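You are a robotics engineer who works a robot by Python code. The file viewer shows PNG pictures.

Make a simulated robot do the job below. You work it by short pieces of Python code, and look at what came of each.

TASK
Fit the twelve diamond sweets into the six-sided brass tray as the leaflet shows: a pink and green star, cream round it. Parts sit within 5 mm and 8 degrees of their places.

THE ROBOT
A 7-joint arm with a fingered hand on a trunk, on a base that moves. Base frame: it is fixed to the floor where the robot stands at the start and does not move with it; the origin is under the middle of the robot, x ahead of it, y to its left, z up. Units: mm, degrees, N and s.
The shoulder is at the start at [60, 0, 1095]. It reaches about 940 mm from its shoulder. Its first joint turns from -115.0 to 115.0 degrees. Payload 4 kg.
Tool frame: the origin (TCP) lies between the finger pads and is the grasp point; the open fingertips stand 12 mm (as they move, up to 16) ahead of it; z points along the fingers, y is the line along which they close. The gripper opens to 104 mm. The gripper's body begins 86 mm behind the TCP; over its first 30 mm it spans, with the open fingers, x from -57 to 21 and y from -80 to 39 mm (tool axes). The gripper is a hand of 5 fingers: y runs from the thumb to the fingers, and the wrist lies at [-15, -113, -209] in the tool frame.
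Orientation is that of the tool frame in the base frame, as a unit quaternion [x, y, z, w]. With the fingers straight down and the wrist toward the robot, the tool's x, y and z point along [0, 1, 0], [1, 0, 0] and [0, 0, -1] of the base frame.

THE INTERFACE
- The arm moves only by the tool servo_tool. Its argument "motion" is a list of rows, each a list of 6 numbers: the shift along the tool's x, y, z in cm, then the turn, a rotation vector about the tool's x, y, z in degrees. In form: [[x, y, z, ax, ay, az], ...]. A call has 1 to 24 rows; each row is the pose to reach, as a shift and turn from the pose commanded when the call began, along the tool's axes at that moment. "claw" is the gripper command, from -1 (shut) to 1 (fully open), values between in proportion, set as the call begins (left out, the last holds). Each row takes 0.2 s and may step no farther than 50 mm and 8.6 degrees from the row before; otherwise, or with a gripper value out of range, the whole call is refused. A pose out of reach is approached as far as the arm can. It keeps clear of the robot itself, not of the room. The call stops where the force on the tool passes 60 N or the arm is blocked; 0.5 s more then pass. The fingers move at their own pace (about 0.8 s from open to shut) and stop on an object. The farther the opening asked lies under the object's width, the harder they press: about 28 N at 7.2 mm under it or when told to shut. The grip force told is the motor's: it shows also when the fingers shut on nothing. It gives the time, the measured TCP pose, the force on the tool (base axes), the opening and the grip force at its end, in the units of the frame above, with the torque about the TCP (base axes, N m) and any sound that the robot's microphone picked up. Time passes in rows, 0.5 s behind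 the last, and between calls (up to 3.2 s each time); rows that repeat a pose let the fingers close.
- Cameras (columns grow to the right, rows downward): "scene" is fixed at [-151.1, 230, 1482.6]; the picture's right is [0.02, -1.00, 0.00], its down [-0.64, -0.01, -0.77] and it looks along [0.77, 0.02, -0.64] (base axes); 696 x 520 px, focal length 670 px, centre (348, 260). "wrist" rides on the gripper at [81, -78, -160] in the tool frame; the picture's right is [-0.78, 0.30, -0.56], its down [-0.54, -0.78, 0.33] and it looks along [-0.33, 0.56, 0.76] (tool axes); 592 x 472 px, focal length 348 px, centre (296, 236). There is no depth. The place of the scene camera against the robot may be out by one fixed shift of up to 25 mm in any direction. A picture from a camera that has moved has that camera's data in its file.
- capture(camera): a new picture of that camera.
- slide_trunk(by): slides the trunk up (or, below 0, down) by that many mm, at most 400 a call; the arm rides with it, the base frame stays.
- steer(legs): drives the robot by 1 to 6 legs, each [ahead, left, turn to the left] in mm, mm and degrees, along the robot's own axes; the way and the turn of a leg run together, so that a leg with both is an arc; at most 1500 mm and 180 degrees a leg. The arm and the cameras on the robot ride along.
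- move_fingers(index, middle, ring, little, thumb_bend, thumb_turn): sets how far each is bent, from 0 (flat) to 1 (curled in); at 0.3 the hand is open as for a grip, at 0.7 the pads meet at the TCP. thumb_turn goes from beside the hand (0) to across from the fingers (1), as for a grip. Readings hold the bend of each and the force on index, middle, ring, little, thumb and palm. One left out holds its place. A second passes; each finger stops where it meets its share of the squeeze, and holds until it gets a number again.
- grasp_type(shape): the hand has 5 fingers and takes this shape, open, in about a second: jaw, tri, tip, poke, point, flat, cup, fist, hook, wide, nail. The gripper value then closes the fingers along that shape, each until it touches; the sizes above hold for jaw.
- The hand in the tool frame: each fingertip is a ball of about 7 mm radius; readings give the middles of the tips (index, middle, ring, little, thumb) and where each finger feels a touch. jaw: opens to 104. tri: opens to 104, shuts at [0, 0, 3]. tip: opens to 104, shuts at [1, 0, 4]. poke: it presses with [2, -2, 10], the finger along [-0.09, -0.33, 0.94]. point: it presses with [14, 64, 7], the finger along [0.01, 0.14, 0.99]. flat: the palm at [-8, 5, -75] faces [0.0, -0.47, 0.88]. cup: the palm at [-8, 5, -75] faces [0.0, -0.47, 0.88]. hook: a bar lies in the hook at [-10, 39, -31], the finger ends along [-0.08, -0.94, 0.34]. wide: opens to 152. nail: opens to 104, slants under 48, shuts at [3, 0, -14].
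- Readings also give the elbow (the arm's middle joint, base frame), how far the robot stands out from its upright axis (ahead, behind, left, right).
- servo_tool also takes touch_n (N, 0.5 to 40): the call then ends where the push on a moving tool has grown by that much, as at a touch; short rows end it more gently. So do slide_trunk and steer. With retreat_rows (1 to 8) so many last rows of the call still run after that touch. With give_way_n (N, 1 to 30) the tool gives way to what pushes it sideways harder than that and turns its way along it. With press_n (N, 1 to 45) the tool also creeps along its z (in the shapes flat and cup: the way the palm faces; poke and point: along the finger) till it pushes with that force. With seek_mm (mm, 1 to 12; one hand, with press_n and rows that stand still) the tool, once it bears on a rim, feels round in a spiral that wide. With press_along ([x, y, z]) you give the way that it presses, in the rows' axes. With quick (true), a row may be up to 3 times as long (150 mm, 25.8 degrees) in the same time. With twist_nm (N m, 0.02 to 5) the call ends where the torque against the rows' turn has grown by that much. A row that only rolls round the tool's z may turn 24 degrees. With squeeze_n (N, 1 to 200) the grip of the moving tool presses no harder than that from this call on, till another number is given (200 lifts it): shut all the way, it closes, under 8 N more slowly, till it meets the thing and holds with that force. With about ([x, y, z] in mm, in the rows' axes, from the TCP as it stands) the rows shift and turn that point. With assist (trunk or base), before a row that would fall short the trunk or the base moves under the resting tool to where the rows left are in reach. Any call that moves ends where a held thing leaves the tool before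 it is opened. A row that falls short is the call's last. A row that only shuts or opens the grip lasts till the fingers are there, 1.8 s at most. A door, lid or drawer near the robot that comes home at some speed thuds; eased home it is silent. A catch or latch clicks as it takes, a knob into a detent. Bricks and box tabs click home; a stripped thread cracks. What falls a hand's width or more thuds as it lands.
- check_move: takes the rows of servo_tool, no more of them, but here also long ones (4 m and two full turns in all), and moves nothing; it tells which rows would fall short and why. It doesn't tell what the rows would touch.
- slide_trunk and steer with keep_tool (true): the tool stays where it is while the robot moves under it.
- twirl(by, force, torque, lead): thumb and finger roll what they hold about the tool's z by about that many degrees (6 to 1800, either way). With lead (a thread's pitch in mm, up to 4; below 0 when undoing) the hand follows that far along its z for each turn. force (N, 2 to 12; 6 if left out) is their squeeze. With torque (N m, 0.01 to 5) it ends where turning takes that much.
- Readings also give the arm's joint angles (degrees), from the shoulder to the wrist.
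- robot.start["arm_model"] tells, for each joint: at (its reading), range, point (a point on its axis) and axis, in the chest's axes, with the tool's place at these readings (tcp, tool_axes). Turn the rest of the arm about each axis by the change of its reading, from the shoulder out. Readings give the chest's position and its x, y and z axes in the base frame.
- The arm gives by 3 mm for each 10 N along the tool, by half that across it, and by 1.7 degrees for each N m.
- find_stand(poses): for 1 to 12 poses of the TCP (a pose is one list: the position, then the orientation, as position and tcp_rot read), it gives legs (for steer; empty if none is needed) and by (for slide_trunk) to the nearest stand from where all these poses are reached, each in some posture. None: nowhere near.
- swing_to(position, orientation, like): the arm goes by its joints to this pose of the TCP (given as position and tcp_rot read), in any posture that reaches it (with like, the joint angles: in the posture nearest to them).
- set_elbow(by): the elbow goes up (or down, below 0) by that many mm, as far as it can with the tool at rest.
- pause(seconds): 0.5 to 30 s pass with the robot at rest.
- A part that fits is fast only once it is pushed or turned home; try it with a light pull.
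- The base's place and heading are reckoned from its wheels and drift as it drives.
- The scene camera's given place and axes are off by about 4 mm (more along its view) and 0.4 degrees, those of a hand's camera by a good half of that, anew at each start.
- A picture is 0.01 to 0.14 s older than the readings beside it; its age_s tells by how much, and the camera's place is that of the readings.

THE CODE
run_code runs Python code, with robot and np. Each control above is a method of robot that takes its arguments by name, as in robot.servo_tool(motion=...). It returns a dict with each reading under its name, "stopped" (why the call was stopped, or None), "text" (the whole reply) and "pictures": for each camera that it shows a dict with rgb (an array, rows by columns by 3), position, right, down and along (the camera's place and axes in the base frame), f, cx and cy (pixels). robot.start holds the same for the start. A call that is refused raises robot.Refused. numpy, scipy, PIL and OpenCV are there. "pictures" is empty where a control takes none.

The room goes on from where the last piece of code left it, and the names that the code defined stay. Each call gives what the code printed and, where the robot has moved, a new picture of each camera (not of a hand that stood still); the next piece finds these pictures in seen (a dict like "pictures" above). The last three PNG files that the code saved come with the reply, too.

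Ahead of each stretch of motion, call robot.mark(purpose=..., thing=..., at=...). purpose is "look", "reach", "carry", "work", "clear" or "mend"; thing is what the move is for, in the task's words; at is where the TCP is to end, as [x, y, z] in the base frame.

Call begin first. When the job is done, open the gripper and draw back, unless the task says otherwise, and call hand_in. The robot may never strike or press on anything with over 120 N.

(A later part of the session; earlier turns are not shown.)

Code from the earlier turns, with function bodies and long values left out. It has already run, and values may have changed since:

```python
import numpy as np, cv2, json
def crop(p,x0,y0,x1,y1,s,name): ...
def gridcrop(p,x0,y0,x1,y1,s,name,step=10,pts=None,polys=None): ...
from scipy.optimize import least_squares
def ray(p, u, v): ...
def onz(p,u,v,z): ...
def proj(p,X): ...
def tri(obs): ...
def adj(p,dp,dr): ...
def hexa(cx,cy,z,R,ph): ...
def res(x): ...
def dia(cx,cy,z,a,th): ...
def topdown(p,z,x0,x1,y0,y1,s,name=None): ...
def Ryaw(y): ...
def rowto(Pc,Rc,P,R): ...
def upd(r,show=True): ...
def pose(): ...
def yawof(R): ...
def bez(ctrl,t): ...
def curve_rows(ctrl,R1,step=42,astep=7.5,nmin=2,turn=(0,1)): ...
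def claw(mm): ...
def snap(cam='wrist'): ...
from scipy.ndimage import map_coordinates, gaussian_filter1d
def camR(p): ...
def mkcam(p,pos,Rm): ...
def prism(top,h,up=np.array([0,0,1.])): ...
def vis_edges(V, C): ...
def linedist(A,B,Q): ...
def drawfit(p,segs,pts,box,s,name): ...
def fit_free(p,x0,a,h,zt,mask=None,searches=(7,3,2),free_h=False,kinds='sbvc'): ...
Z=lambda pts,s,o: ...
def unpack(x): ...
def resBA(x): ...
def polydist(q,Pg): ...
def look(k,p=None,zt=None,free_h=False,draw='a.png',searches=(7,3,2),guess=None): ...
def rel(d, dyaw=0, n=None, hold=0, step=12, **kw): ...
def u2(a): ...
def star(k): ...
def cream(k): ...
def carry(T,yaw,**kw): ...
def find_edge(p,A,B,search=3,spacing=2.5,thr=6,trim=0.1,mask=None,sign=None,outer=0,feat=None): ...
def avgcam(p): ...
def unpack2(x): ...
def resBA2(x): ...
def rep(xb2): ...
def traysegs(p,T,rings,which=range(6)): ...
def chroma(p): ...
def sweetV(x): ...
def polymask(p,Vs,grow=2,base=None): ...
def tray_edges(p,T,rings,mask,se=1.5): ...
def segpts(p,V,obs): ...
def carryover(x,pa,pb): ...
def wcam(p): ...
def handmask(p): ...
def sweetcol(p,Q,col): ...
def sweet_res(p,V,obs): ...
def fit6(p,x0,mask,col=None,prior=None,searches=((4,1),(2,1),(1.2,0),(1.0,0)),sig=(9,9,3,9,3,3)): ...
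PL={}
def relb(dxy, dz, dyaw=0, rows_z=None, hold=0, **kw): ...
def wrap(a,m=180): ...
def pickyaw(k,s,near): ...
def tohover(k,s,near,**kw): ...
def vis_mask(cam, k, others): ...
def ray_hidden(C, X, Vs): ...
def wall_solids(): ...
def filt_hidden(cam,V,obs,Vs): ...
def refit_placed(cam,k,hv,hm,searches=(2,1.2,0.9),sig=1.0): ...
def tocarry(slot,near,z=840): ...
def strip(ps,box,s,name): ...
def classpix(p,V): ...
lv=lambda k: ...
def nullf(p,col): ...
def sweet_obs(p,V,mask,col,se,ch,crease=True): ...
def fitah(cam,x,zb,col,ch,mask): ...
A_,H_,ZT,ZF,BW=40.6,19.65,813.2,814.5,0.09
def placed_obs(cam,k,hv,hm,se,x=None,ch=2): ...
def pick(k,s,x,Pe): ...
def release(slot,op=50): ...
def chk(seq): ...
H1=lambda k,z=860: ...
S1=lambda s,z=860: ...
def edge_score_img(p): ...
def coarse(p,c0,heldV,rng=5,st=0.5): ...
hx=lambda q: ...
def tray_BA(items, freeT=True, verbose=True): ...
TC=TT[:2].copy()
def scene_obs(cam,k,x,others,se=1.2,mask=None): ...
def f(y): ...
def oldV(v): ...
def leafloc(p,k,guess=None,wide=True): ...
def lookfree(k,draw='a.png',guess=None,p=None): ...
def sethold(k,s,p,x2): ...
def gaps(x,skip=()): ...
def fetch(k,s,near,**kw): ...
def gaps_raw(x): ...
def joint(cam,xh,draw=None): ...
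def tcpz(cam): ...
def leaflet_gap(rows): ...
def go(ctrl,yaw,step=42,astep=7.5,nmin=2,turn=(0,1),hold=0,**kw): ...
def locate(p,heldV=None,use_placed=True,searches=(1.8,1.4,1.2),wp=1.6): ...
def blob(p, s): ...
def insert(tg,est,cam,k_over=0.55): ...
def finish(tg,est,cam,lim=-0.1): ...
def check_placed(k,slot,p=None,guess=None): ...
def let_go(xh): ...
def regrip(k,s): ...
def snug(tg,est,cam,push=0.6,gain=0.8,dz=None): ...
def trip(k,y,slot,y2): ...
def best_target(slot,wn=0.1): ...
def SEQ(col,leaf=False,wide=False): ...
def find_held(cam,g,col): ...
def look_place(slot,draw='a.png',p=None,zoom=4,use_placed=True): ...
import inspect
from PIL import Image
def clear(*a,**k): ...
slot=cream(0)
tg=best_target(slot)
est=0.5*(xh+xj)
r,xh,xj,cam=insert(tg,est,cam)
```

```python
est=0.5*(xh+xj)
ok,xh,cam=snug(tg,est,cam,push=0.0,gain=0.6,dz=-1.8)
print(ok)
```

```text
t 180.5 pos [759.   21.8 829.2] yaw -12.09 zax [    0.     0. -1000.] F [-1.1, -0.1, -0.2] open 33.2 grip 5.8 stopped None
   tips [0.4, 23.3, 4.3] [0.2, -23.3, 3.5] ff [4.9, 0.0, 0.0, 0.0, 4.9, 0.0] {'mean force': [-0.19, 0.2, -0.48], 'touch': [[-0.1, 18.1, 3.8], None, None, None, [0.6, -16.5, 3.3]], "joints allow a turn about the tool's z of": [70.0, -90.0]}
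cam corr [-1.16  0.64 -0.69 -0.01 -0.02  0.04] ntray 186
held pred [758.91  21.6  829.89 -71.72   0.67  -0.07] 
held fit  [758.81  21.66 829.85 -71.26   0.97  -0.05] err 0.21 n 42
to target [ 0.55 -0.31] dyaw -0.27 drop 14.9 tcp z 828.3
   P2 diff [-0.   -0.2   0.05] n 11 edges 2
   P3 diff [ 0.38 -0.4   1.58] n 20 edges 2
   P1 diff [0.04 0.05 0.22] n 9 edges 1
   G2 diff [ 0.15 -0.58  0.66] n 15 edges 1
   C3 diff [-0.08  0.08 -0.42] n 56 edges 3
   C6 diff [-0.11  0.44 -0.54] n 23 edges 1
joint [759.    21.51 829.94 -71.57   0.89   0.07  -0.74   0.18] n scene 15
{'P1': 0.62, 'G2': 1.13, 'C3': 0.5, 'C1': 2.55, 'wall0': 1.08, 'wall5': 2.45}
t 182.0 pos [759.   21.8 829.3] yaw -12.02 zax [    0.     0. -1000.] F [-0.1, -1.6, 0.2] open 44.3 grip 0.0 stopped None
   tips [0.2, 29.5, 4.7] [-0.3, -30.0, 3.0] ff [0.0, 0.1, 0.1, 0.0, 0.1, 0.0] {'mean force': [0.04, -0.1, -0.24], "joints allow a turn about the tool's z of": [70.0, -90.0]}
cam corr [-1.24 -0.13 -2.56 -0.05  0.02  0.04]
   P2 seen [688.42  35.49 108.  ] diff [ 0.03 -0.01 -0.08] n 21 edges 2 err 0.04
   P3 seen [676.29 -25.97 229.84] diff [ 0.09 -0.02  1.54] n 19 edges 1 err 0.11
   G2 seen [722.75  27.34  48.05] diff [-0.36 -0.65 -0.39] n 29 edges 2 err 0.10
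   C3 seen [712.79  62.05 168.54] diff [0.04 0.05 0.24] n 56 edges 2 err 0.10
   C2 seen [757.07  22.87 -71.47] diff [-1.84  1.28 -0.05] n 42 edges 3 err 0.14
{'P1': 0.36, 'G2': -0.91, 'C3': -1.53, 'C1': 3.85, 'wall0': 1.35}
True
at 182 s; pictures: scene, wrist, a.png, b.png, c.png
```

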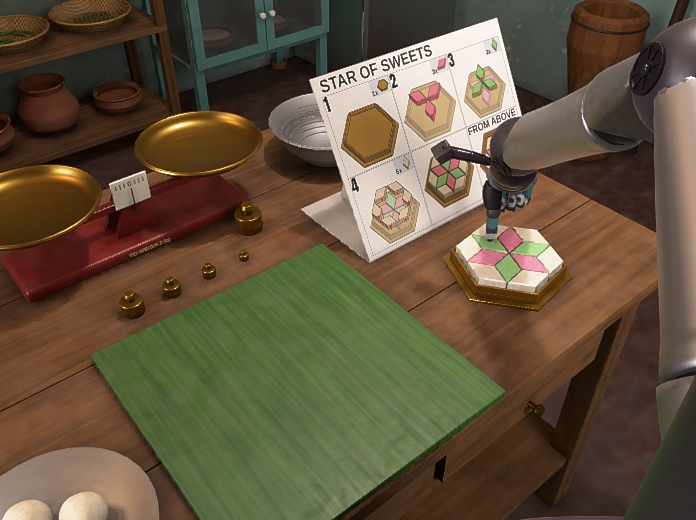

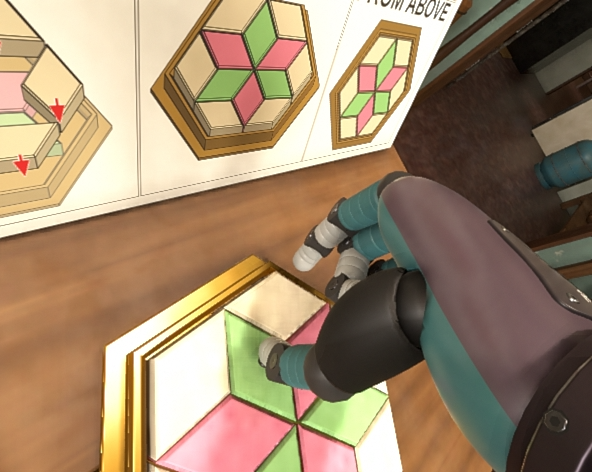

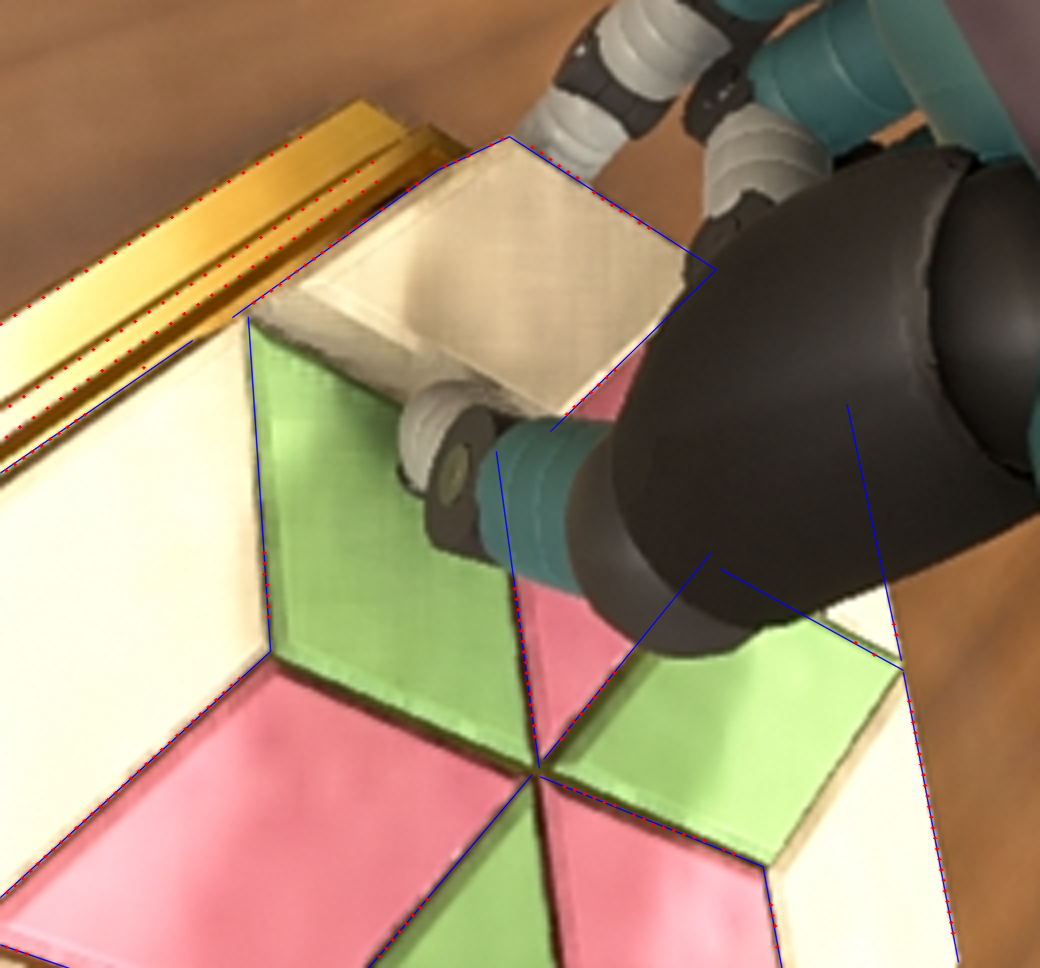

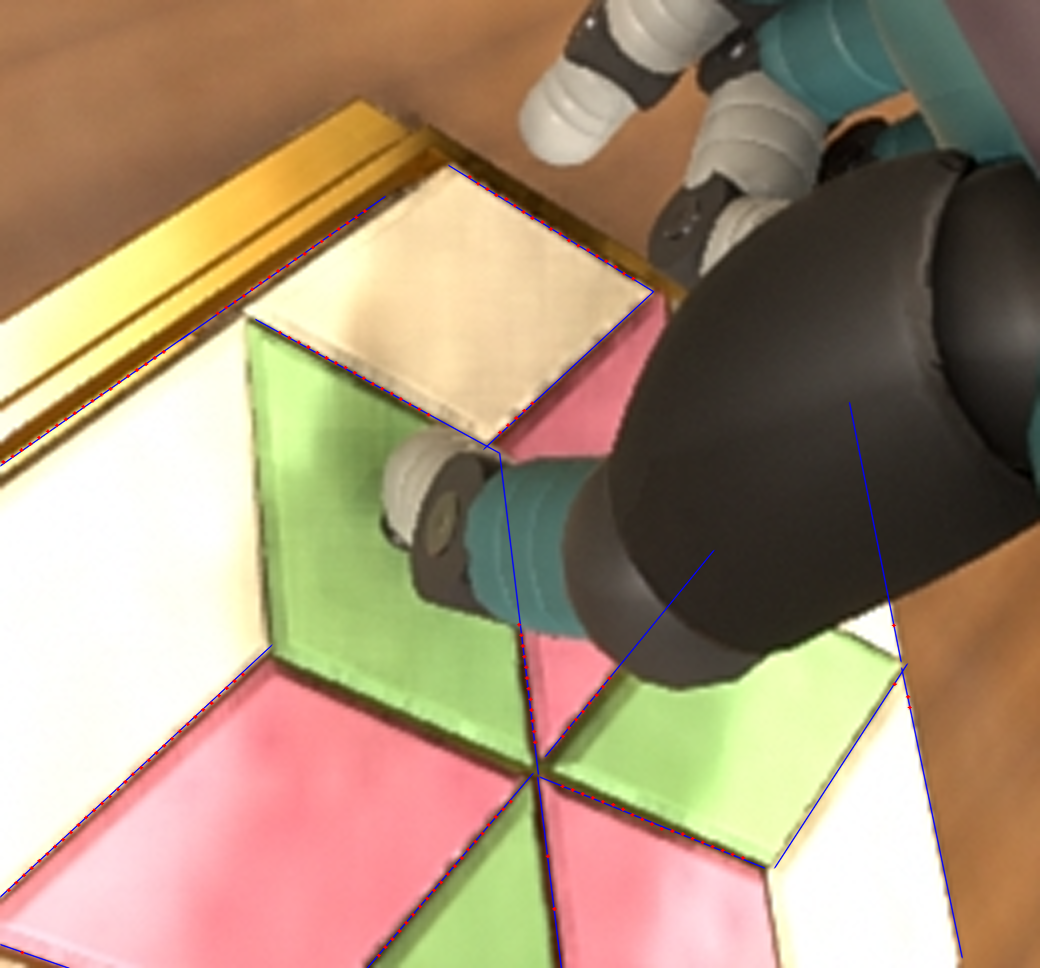

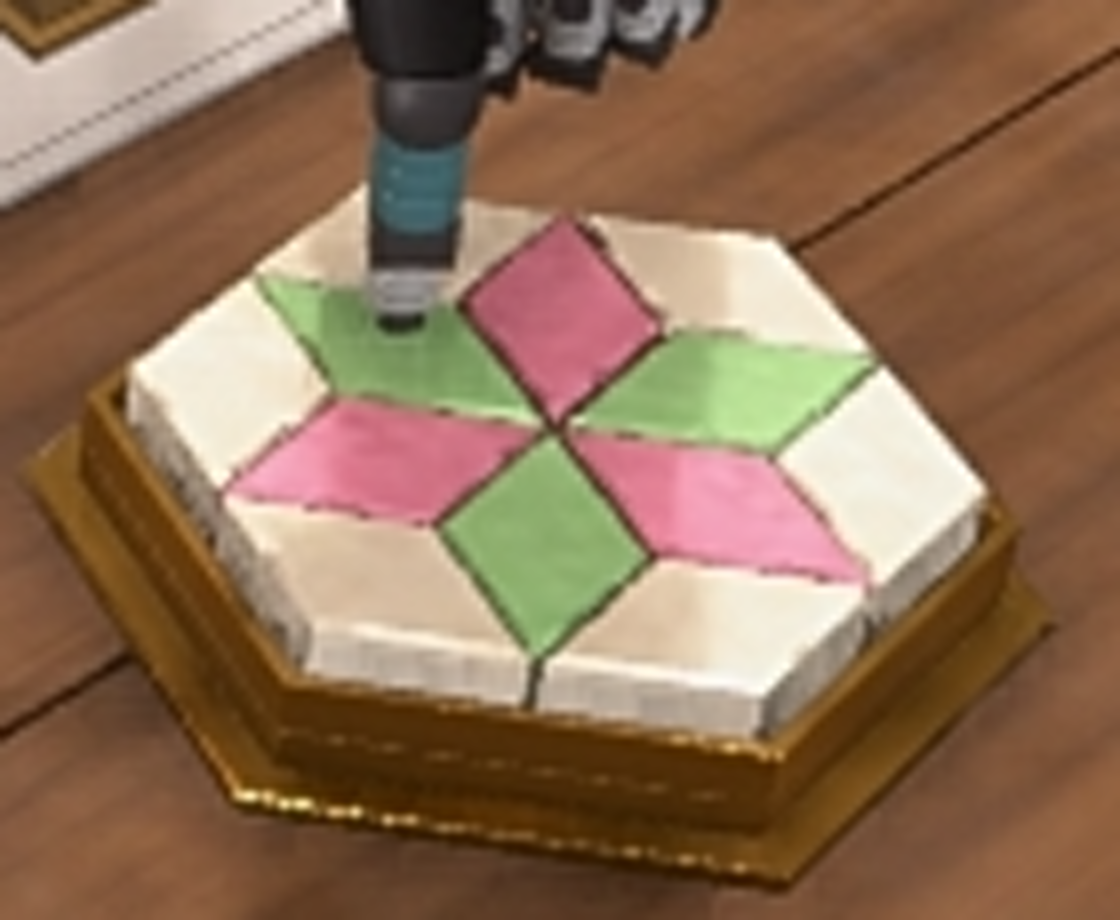

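```python
p0=pose()[0]
end=np.array([625,-85,965.])
robot.mark(purpose="clear",thing="brass tray with the sweets",at=end.tolist())
r=go([p0+[0,0,20],p0+[-8,-6,42]],-12,hold=0)
p1=pose()[0]
r=go([p1+[-25,-20,50],end],-12,hold=1,claw=1)
p=snap('scene'); crop(p,440,200,580,315,8,'a.png')
pw=snap('wrist'); crop(pw,0,90,290,380,4,'b.png')
```

```text
t 182.9 pos [749.6  16.4 870.7] yaw -12.09 zax [    0.     0. -1000.] F [-0.8, 0.3, 0.1] open 44.2 grip 0.2 stopped None
   tips [0.2, 29.5, 4.7] [-0.3, -30.0, 3.0] ff [0.1, 0.0, 0.0, 0.0, 0.0, 0.0] {"joints allow a turn about the tool's z of": [80.0, -90.0]}
   joints [7.4, 58.1, 17.6, 69.6, -55.1, 25.0, 54.4] rows 2 leaflet gap 80
t 184.8 pos [628.  -88.1 963.3] yaw -12.02 zax [    0.     0. -1000.] F [-0.9, -0.6, -0.7] open 92.1 grip 0.0 stopped None
   tips [-0.2, 57.9, 2.3] [1.1, -59.4, 0.9] ff [0.0, 0.0, 0.0, 0.0, 0.1, 0.0] {"joints allow a turn about the tool's z of": [150.0, -140.0]}
   joints [30.2, 34.8, 27.2, 96.7, -49.3, 19.7, 42.0] rows 8 leaflet gap 105
at 186 s; pictures: scene, wrist, a.png, b.png
```

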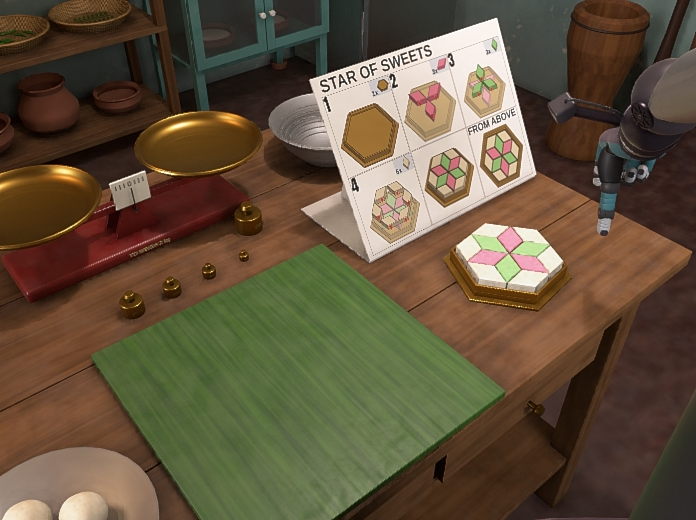

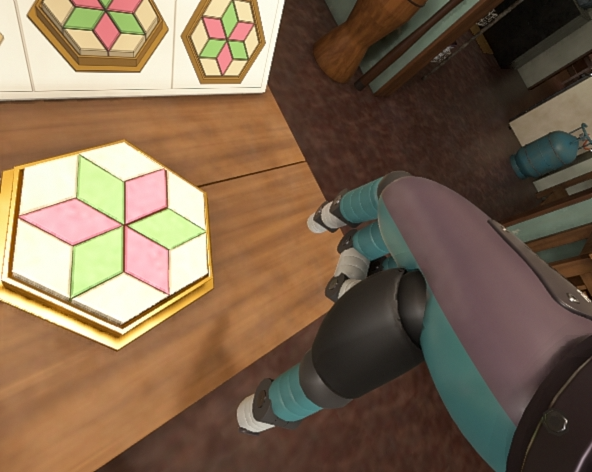

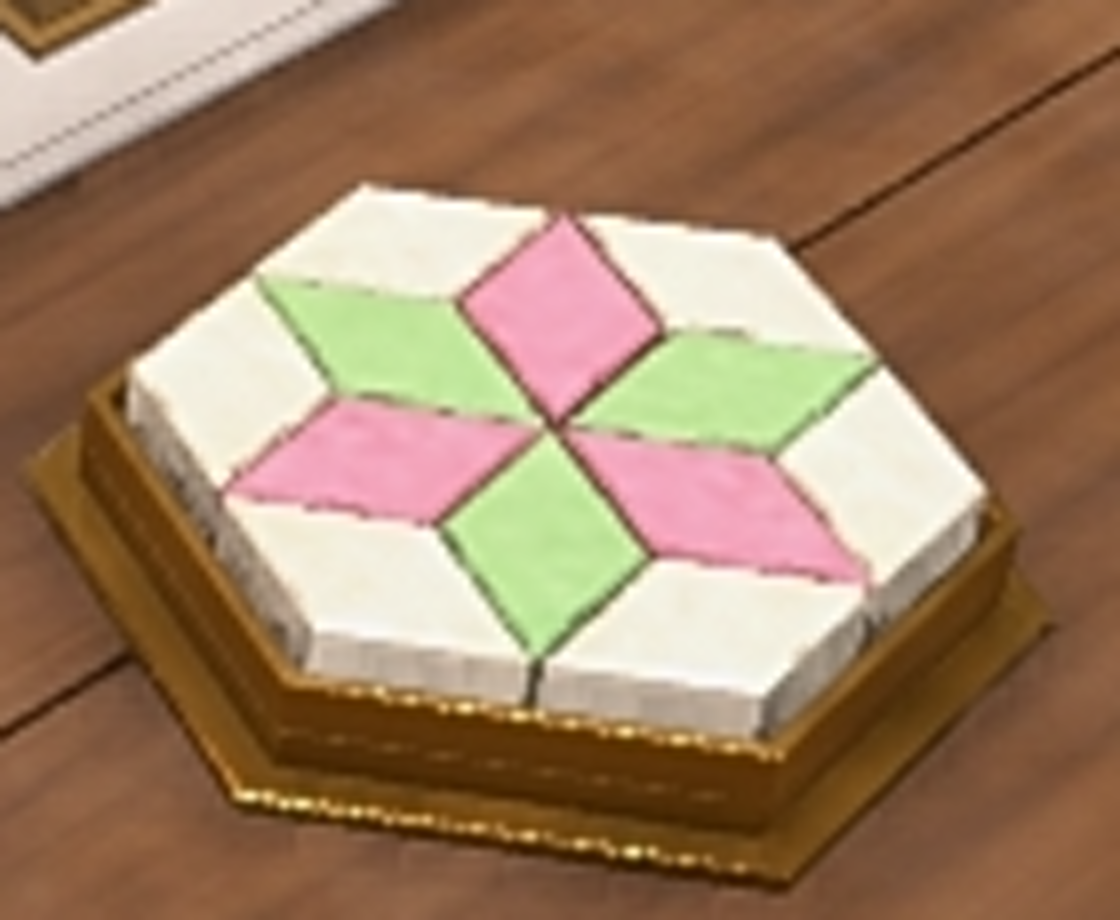

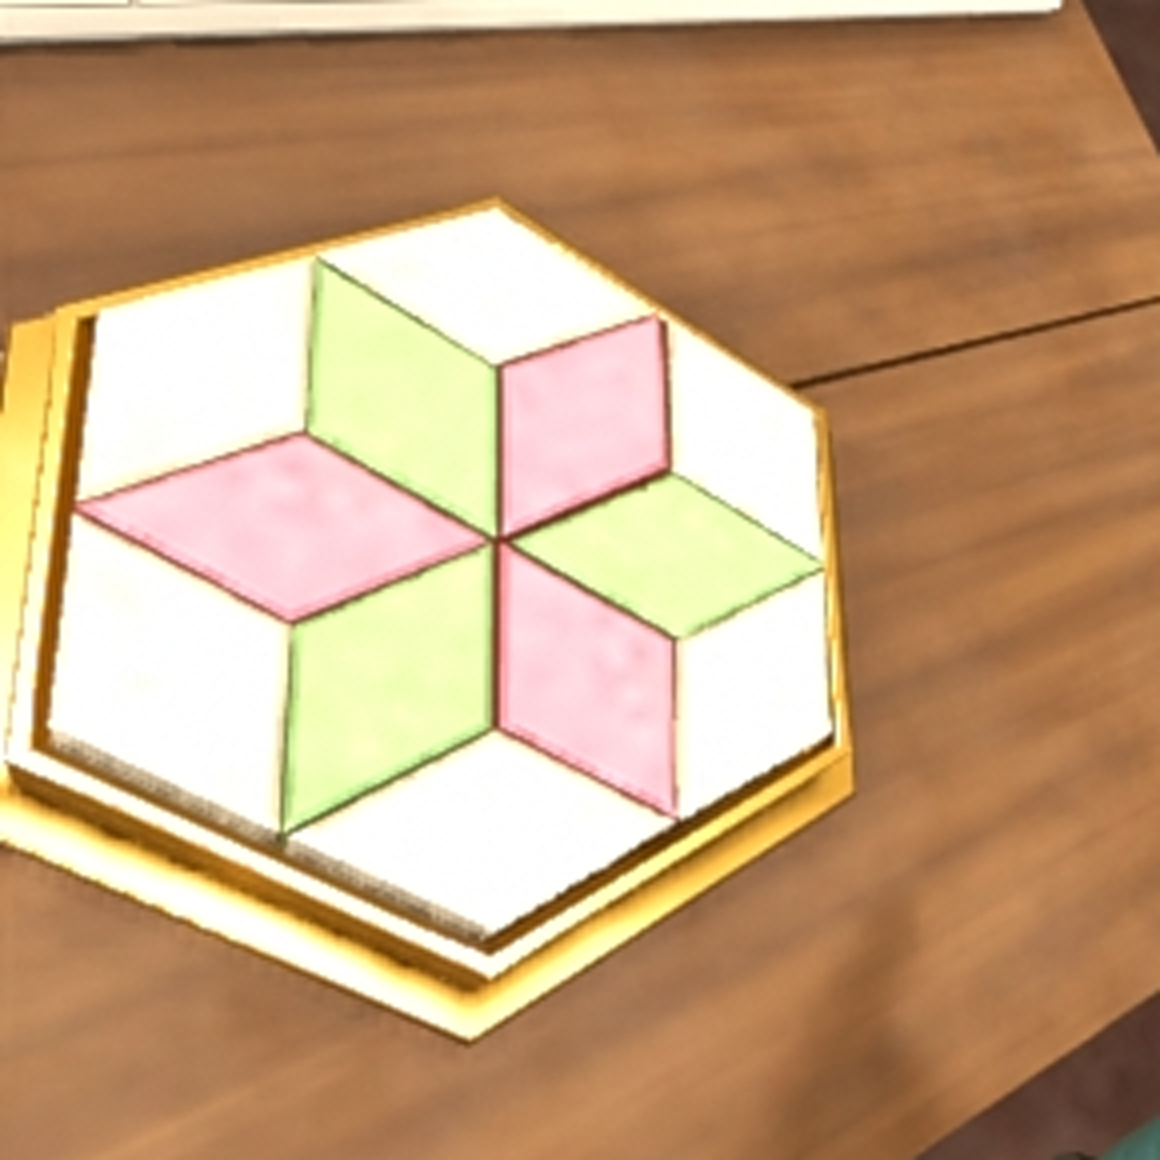

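```python
import cv2
pw=snap('wrist')
try:
    out=locate(pw)
    print(type(out), [type(o) for o in out] if isinstance(out,tuple) else '')
except Exception as e: print('locate',e); out=None
def proj_raw(p,X):
    d=X-np.array(p['position']); 
    return np.stack([p['cx']+p['f']*(d@np.array(p['right']))/(d@np.array(p['along'])), p['cy']+p['f']*(d@np.array(p['down']))/(d@np.array(p['along']))],-1)
def back(p,u,v,z):
    d=np.array(p['along'])+np.array(p['right'])*(u-p['cx'])/p['f']+np.array(p['down'])*(v-p['cy'])/p['f']
    o=np.array(p['position']); return o+d*(z-o[2])/d[2]
ps=snap('scene')
for nm,a,b in [('table edge',(420,478),(690,253)),('leaflet foot',(371,261),(537,174))]:
    A=back(ps,*a,793);B=back(ps,*b,793); print(nm,np.round(A),np.round(B),'dir %.1f'%np.degrees(np.arctan2(*(B-A)[1::-1])))
s0=robot.start['pictures']['scene']['rgb']
d=np.abs(s0.astype(int)-ps['rgb'].astype(int)).max(2).clip(0,85)*3
Image.fromarray(np.hstack([s0,ps['rgb'],np.dstack([d]*3).astype(np.uint8)])).save('a.png')
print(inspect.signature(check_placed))
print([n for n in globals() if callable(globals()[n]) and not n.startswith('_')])
```

```text
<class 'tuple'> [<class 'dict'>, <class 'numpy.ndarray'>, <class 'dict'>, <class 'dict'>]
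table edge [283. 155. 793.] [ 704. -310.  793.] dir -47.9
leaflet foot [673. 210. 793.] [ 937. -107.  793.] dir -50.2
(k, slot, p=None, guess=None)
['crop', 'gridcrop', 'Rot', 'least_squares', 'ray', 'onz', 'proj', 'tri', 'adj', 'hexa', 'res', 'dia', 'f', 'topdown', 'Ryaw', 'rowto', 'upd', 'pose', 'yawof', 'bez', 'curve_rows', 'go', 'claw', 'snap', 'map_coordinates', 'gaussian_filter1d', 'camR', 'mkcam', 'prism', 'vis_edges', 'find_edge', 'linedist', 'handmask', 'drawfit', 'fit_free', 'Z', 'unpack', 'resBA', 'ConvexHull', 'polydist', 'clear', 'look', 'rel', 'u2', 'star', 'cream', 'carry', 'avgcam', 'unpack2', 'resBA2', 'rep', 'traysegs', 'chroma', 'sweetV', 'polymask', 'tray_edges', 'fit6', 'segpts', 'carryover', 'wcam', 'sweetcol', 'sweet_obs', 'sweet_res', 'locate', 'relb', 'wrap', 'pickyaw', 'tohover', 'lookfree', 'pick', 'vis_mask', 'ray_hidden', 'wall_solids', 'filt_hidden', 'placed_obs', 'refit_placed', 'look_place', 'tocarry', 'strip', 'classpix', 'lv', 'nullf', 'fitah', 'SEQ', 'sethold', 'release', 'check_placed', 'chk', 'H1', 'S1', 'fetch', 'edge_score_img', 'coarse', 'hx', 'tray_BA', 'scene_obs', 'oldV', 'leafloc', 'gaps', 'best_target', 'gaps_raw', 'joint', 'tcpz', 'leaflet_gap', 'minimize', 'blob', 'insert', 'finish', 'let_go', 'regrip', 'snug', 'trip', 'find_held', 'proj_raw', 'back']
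at 190 s; pictures: none, as the robot has not moved
```

```python
cam=out[0]; print({k:(np.round(v,2) if k!='rgb' else '') for k,v in cam.items() if k in('position','f','cx','cy')}, np.round(out[1],2))
print(list(cam.keys()))
S=5; N=1000
gx,gy=np.meshgrid(np.arange(N),np.arange(N))
X=np.stack([TC[0]-(gy-N/2)/S,TC[1]-(gx-N/2)/S,np.full(gx.shape,815.)],-1)
uv=np.array(proj(cam,X.reshape(-1,3))).reshape(N,N,2) if np.array(proj(cam,X.reshape(-1,3))).shape[-1]==2 else None
img=cv2.remap(pw['rgb'],uv[...,0].astype(np.float32),uv[...,1].astype(np.float32),cv2.INTER_CUBIC)
def topx(P): return np.stack([N/2-(P[:,1]-TC[1])*S,N/2-(P[:,0]-TC[0])*S],-1)
vis=img.copy()
for k in range(6):
    for s in (star(k),cream(k)):
        P=np.array(dia(s[0],s[1],0,A_,s[2]))
        cv2.polylines(vis,[np.round(topx(P)*16).astype(np.int32)],True,(0,0,255),1,cv2.LINE_AA,4)
Image.fromarray(vis).save('b.png')
# star pieces by colour
f_=img.astype(float); pink=(f_[...,0]-f_[...,1]>22)&(f_[...,2]>f_[...,1]-12); green=(f_[...,1]-f_[...,0]>8)&(f_[...,1]-f_[...,2]>25)
slots=[star(k) for k in range(6)]
for nm,m in (('pink',pink),('green',green)):
    m=cv2.morphologyEx(m.astype(np.uint8),cv2.MORPH_OPEN,np.ones((13,13),np.uint8))
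    n,lab,st,cen=cv2.connectedComponentsWithStats(m)
    for i in range(1,n):
        if st[i,4]<15000: continue
        P=X[lab==i][:,:2]; c=P.mean(0); w,v=np.linalg.eigh(np.cov(P.T)); th=np.degrees(np.arctan2(v[1,1],v[0,1]))
        s=min(slots,key=lambda s:np.hypot(*(np.array(s[:2])-c)))
        print(nm,np.round(c,1),'off %.1f mm'%np.hypot(*(np.array(s[:2])-c)),'%.1f deg'%((th-s[2]+90)%180-90))
for k,v in PL.items():
    ss=[star(i) for i in range(6)]+[cream(i) for i in range(6)]
    s=min(ss,key=lambda s:np.hypot(*(np.array(s[:2])-v[:2])))
    print(k,'%.1f mm %.1f deg'%(np.hypot(*(np.array(s[:2])-v[:2])),(v[3]-s[2]+90)%180-90))
Image.fromarray(np.hstack([s0,ps['rgb'],np.dstack([d]*3).astype(np.uint8)])).save('c.png')
```

```text
{'position': array([ 569.59,    8.71, 1121.48]), 'f': np.float64(348.1), 'cx': np.float64(296.0), 'cy': np.float64(236.0)} [ 0.43 -0.19 -0.88  0.    0.03  0.03]
['position', 'right', 'down', 'along', 'f', 'cx', 'cy', 'age_s', 'rgb', 'P', 'R', 'tips']
pink [735.3  -5.6] off 1.5 mm 1.3 deg
pink [688.   36.4] off 1.7 mm -0.8 deg
pink [676.1 -25.3] off 1.4 mm 0.5 deg
green [723.6  28.8] off 1.5 mm 0.2 deg
green [711.7 -34.7] off 0.9 mm 0.7 deg
green [663.7   9.2] off 1.8 mm 0.5 deg
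P2 0.8 mm -0.4 deg
P3 0.8 mm -0.2 deg
P1 0.6 mm 0.7 deg
G2 1.8 mm -0.0 deg
G3 1.1 mm 0.2 deg
G1 0.8 mm -0.1 deg
C3 0.8 mm -0.2 deg
C6 1.0 mm -0.7 deg
C4 0.5 mm 0.2 deg
C5 0.7 mm 0.2 deg
C1 1.9 mm 0.8 deg
C2 4.2 mm 0.1 deg
at 190 s; pictures: b.png
```

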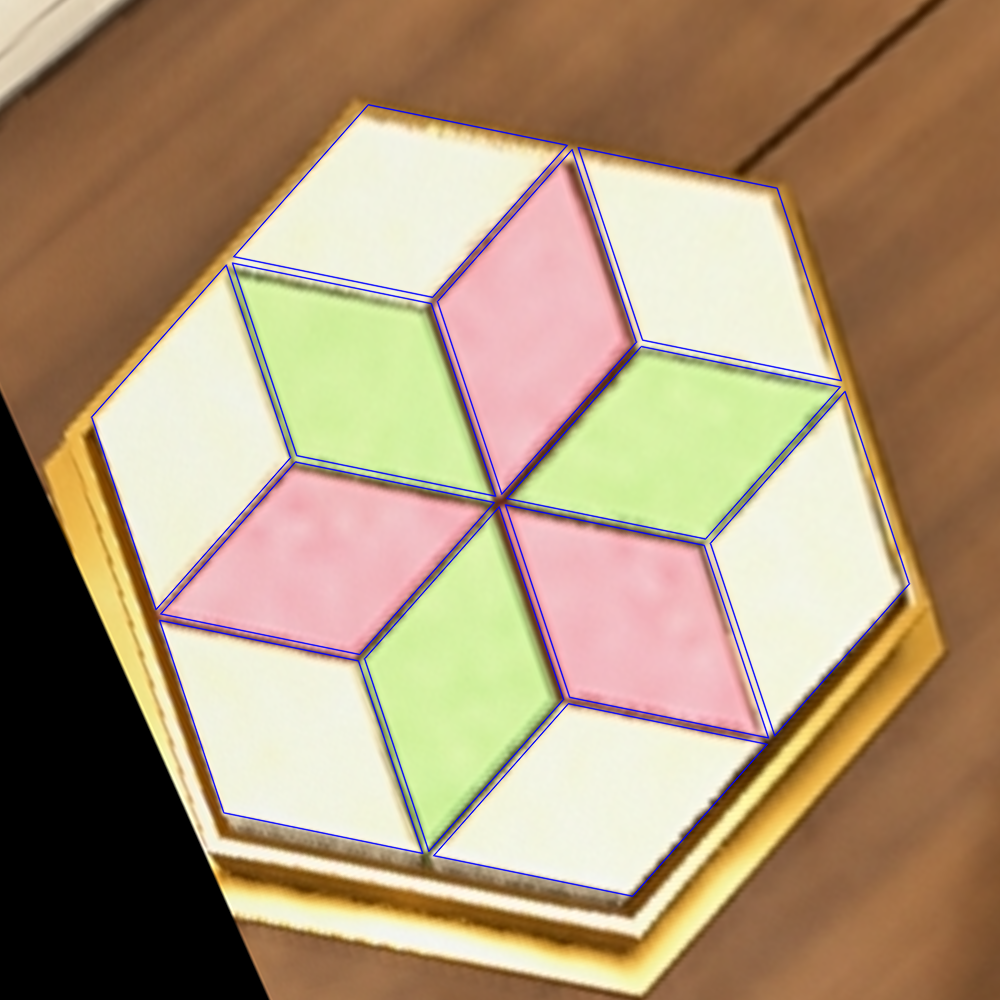

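```python
acc=np.mean([snap('wrist')['rgb'].astype(np.float32) for _ in range(4)],0)
img=cv2.remap(acc,uv[...,0].astype(np.float32),uv[...,1].astype(np.float32),cv2.INTER_CUBIC)
def samp(P): 
    q=topx(P); return np.stack([map_coordinates(img[...,c],[q[:,1],q[:,0]],order=1) for c in range(3)],-1)
names={}
for i in range(6):
    s=cream(i); P=np.array(dia(s[0],s[1],0,A_,s[2]))[:,:2]; c=P.mean(0); offs=[];A=[];b=[]
    for j in range(4):
        a_,b_=P[j],P[(j+1)%4]; t=(b_-a_)/np.linalg.norm(b_-a_); n=np.array([t[1],-t[0]]); n*=np.sign(n@((a_+b_)/2-c))
        ds=np.arange(-6,4,0.1); e=[]
        for fr in np.linspace(.2,.8,15):
            pr=samp(a_+(b_-a_)*fr+ds[:,None]*n)[:,2]; g=np.gradient(gaussian_filter1d(pr,3)); e.append(ds[np.argmin(g)])
        e=np.array(e); offs.append(np.median(e))
        for fr,ee in zip(np.linspace(.2,.8,15),e):
            q=a_+(b_-a_)*fr-c; A.append([n[0],n[1],np.radians(1)*(n@[-q[1],q[0]]),1]); b.append(ee)
    A=np.array(A);b=np.array(b); x=least_squares(lambda x:A@x-b,np.zeros(4),loss='soft_l1',f_scale=.3).x
    print('cream',i,'edges',np.round(offs,1),'shift',np.round(x[:2],1),'= %.1f mm, %.1f deg, size %.1f'%(np.hypot(*x[:2]),x[2],x[3]))
Image.fromarray(np.hstack([s0,ps['rgb']])).save('d.png')
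Image.fromarray(np.dstack([d]*3).astype(np.uint8)).resize((1044,780)).save('e.png')
```

```text
cream 0 edges [-0.  -1.9 -0.1  2.2] shift [-1.8  1.7] = 2.5 mm, 0.4 deg, size 0.0
cream 1 edges [-0.  -0.3 -0.5  0.3] shift [-0.6  0.1] = 0.6 mm, 0.5 deg, size -0.1
cream 2 edges [ 0.2  0.2 -0.6 -0.6] shift [-0.4  0.3] = 0.5 mm, -0.1 deg, size -0.2
cream 3 edges [-0.7 -0.   0.7 -0.2] shift [0.1 0.9] = 0.9 mm, -0.0 deg, size -0.1
cream 4 edges [-2.2 -0.4  2.  -0.1] shift [-1.7  1.6] = 2.3 mm, -0.7 deg, size -0.2
cream 5 edges [-1.4 -1.7  1.2  1.2] shift [-1.1  1.2] = 1.7 mm, -0.2 deg, size -0.2
at 193 s; pictures: d.png, e.png
```

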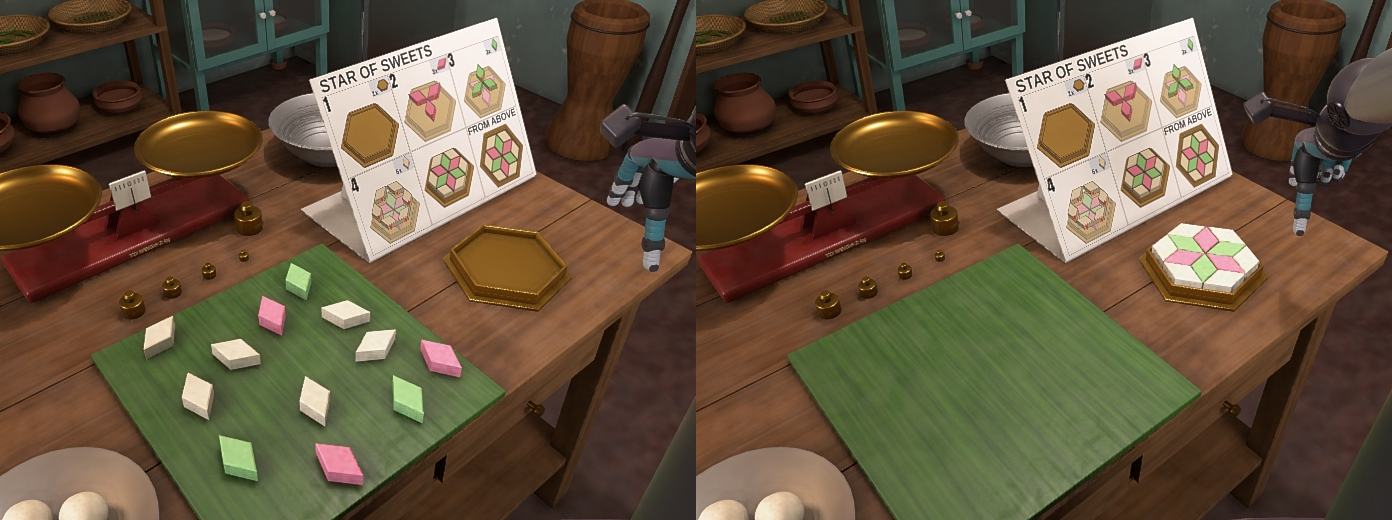

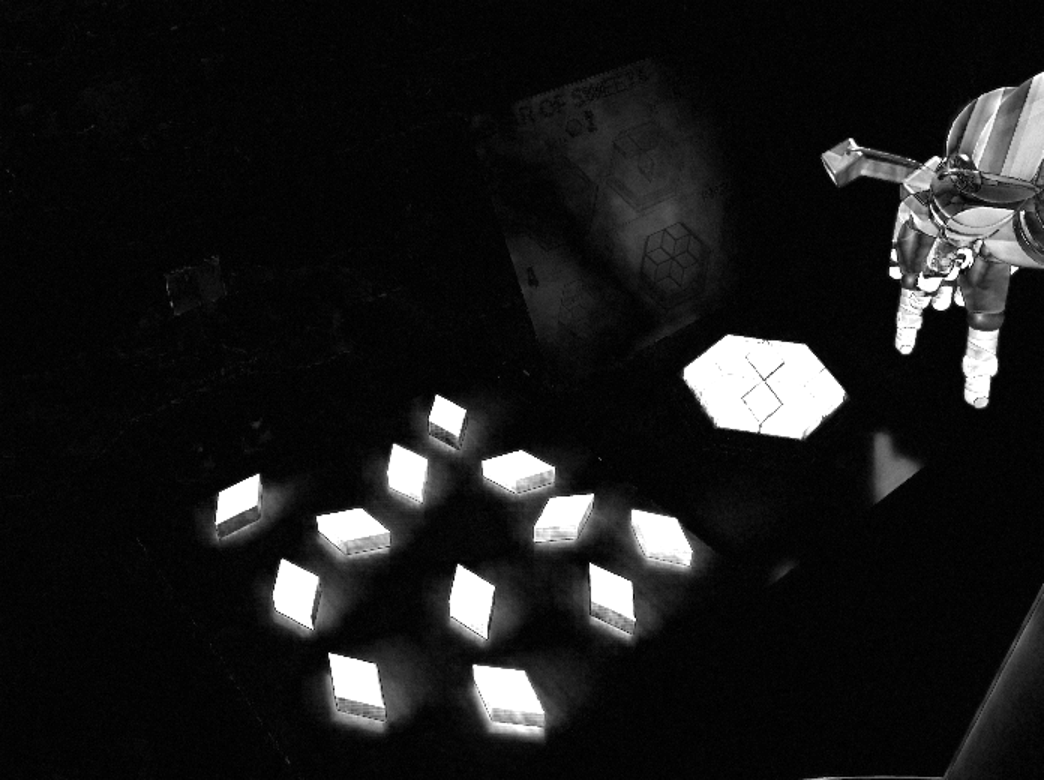

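Request:
hand_in()

```text
Handed in.
```

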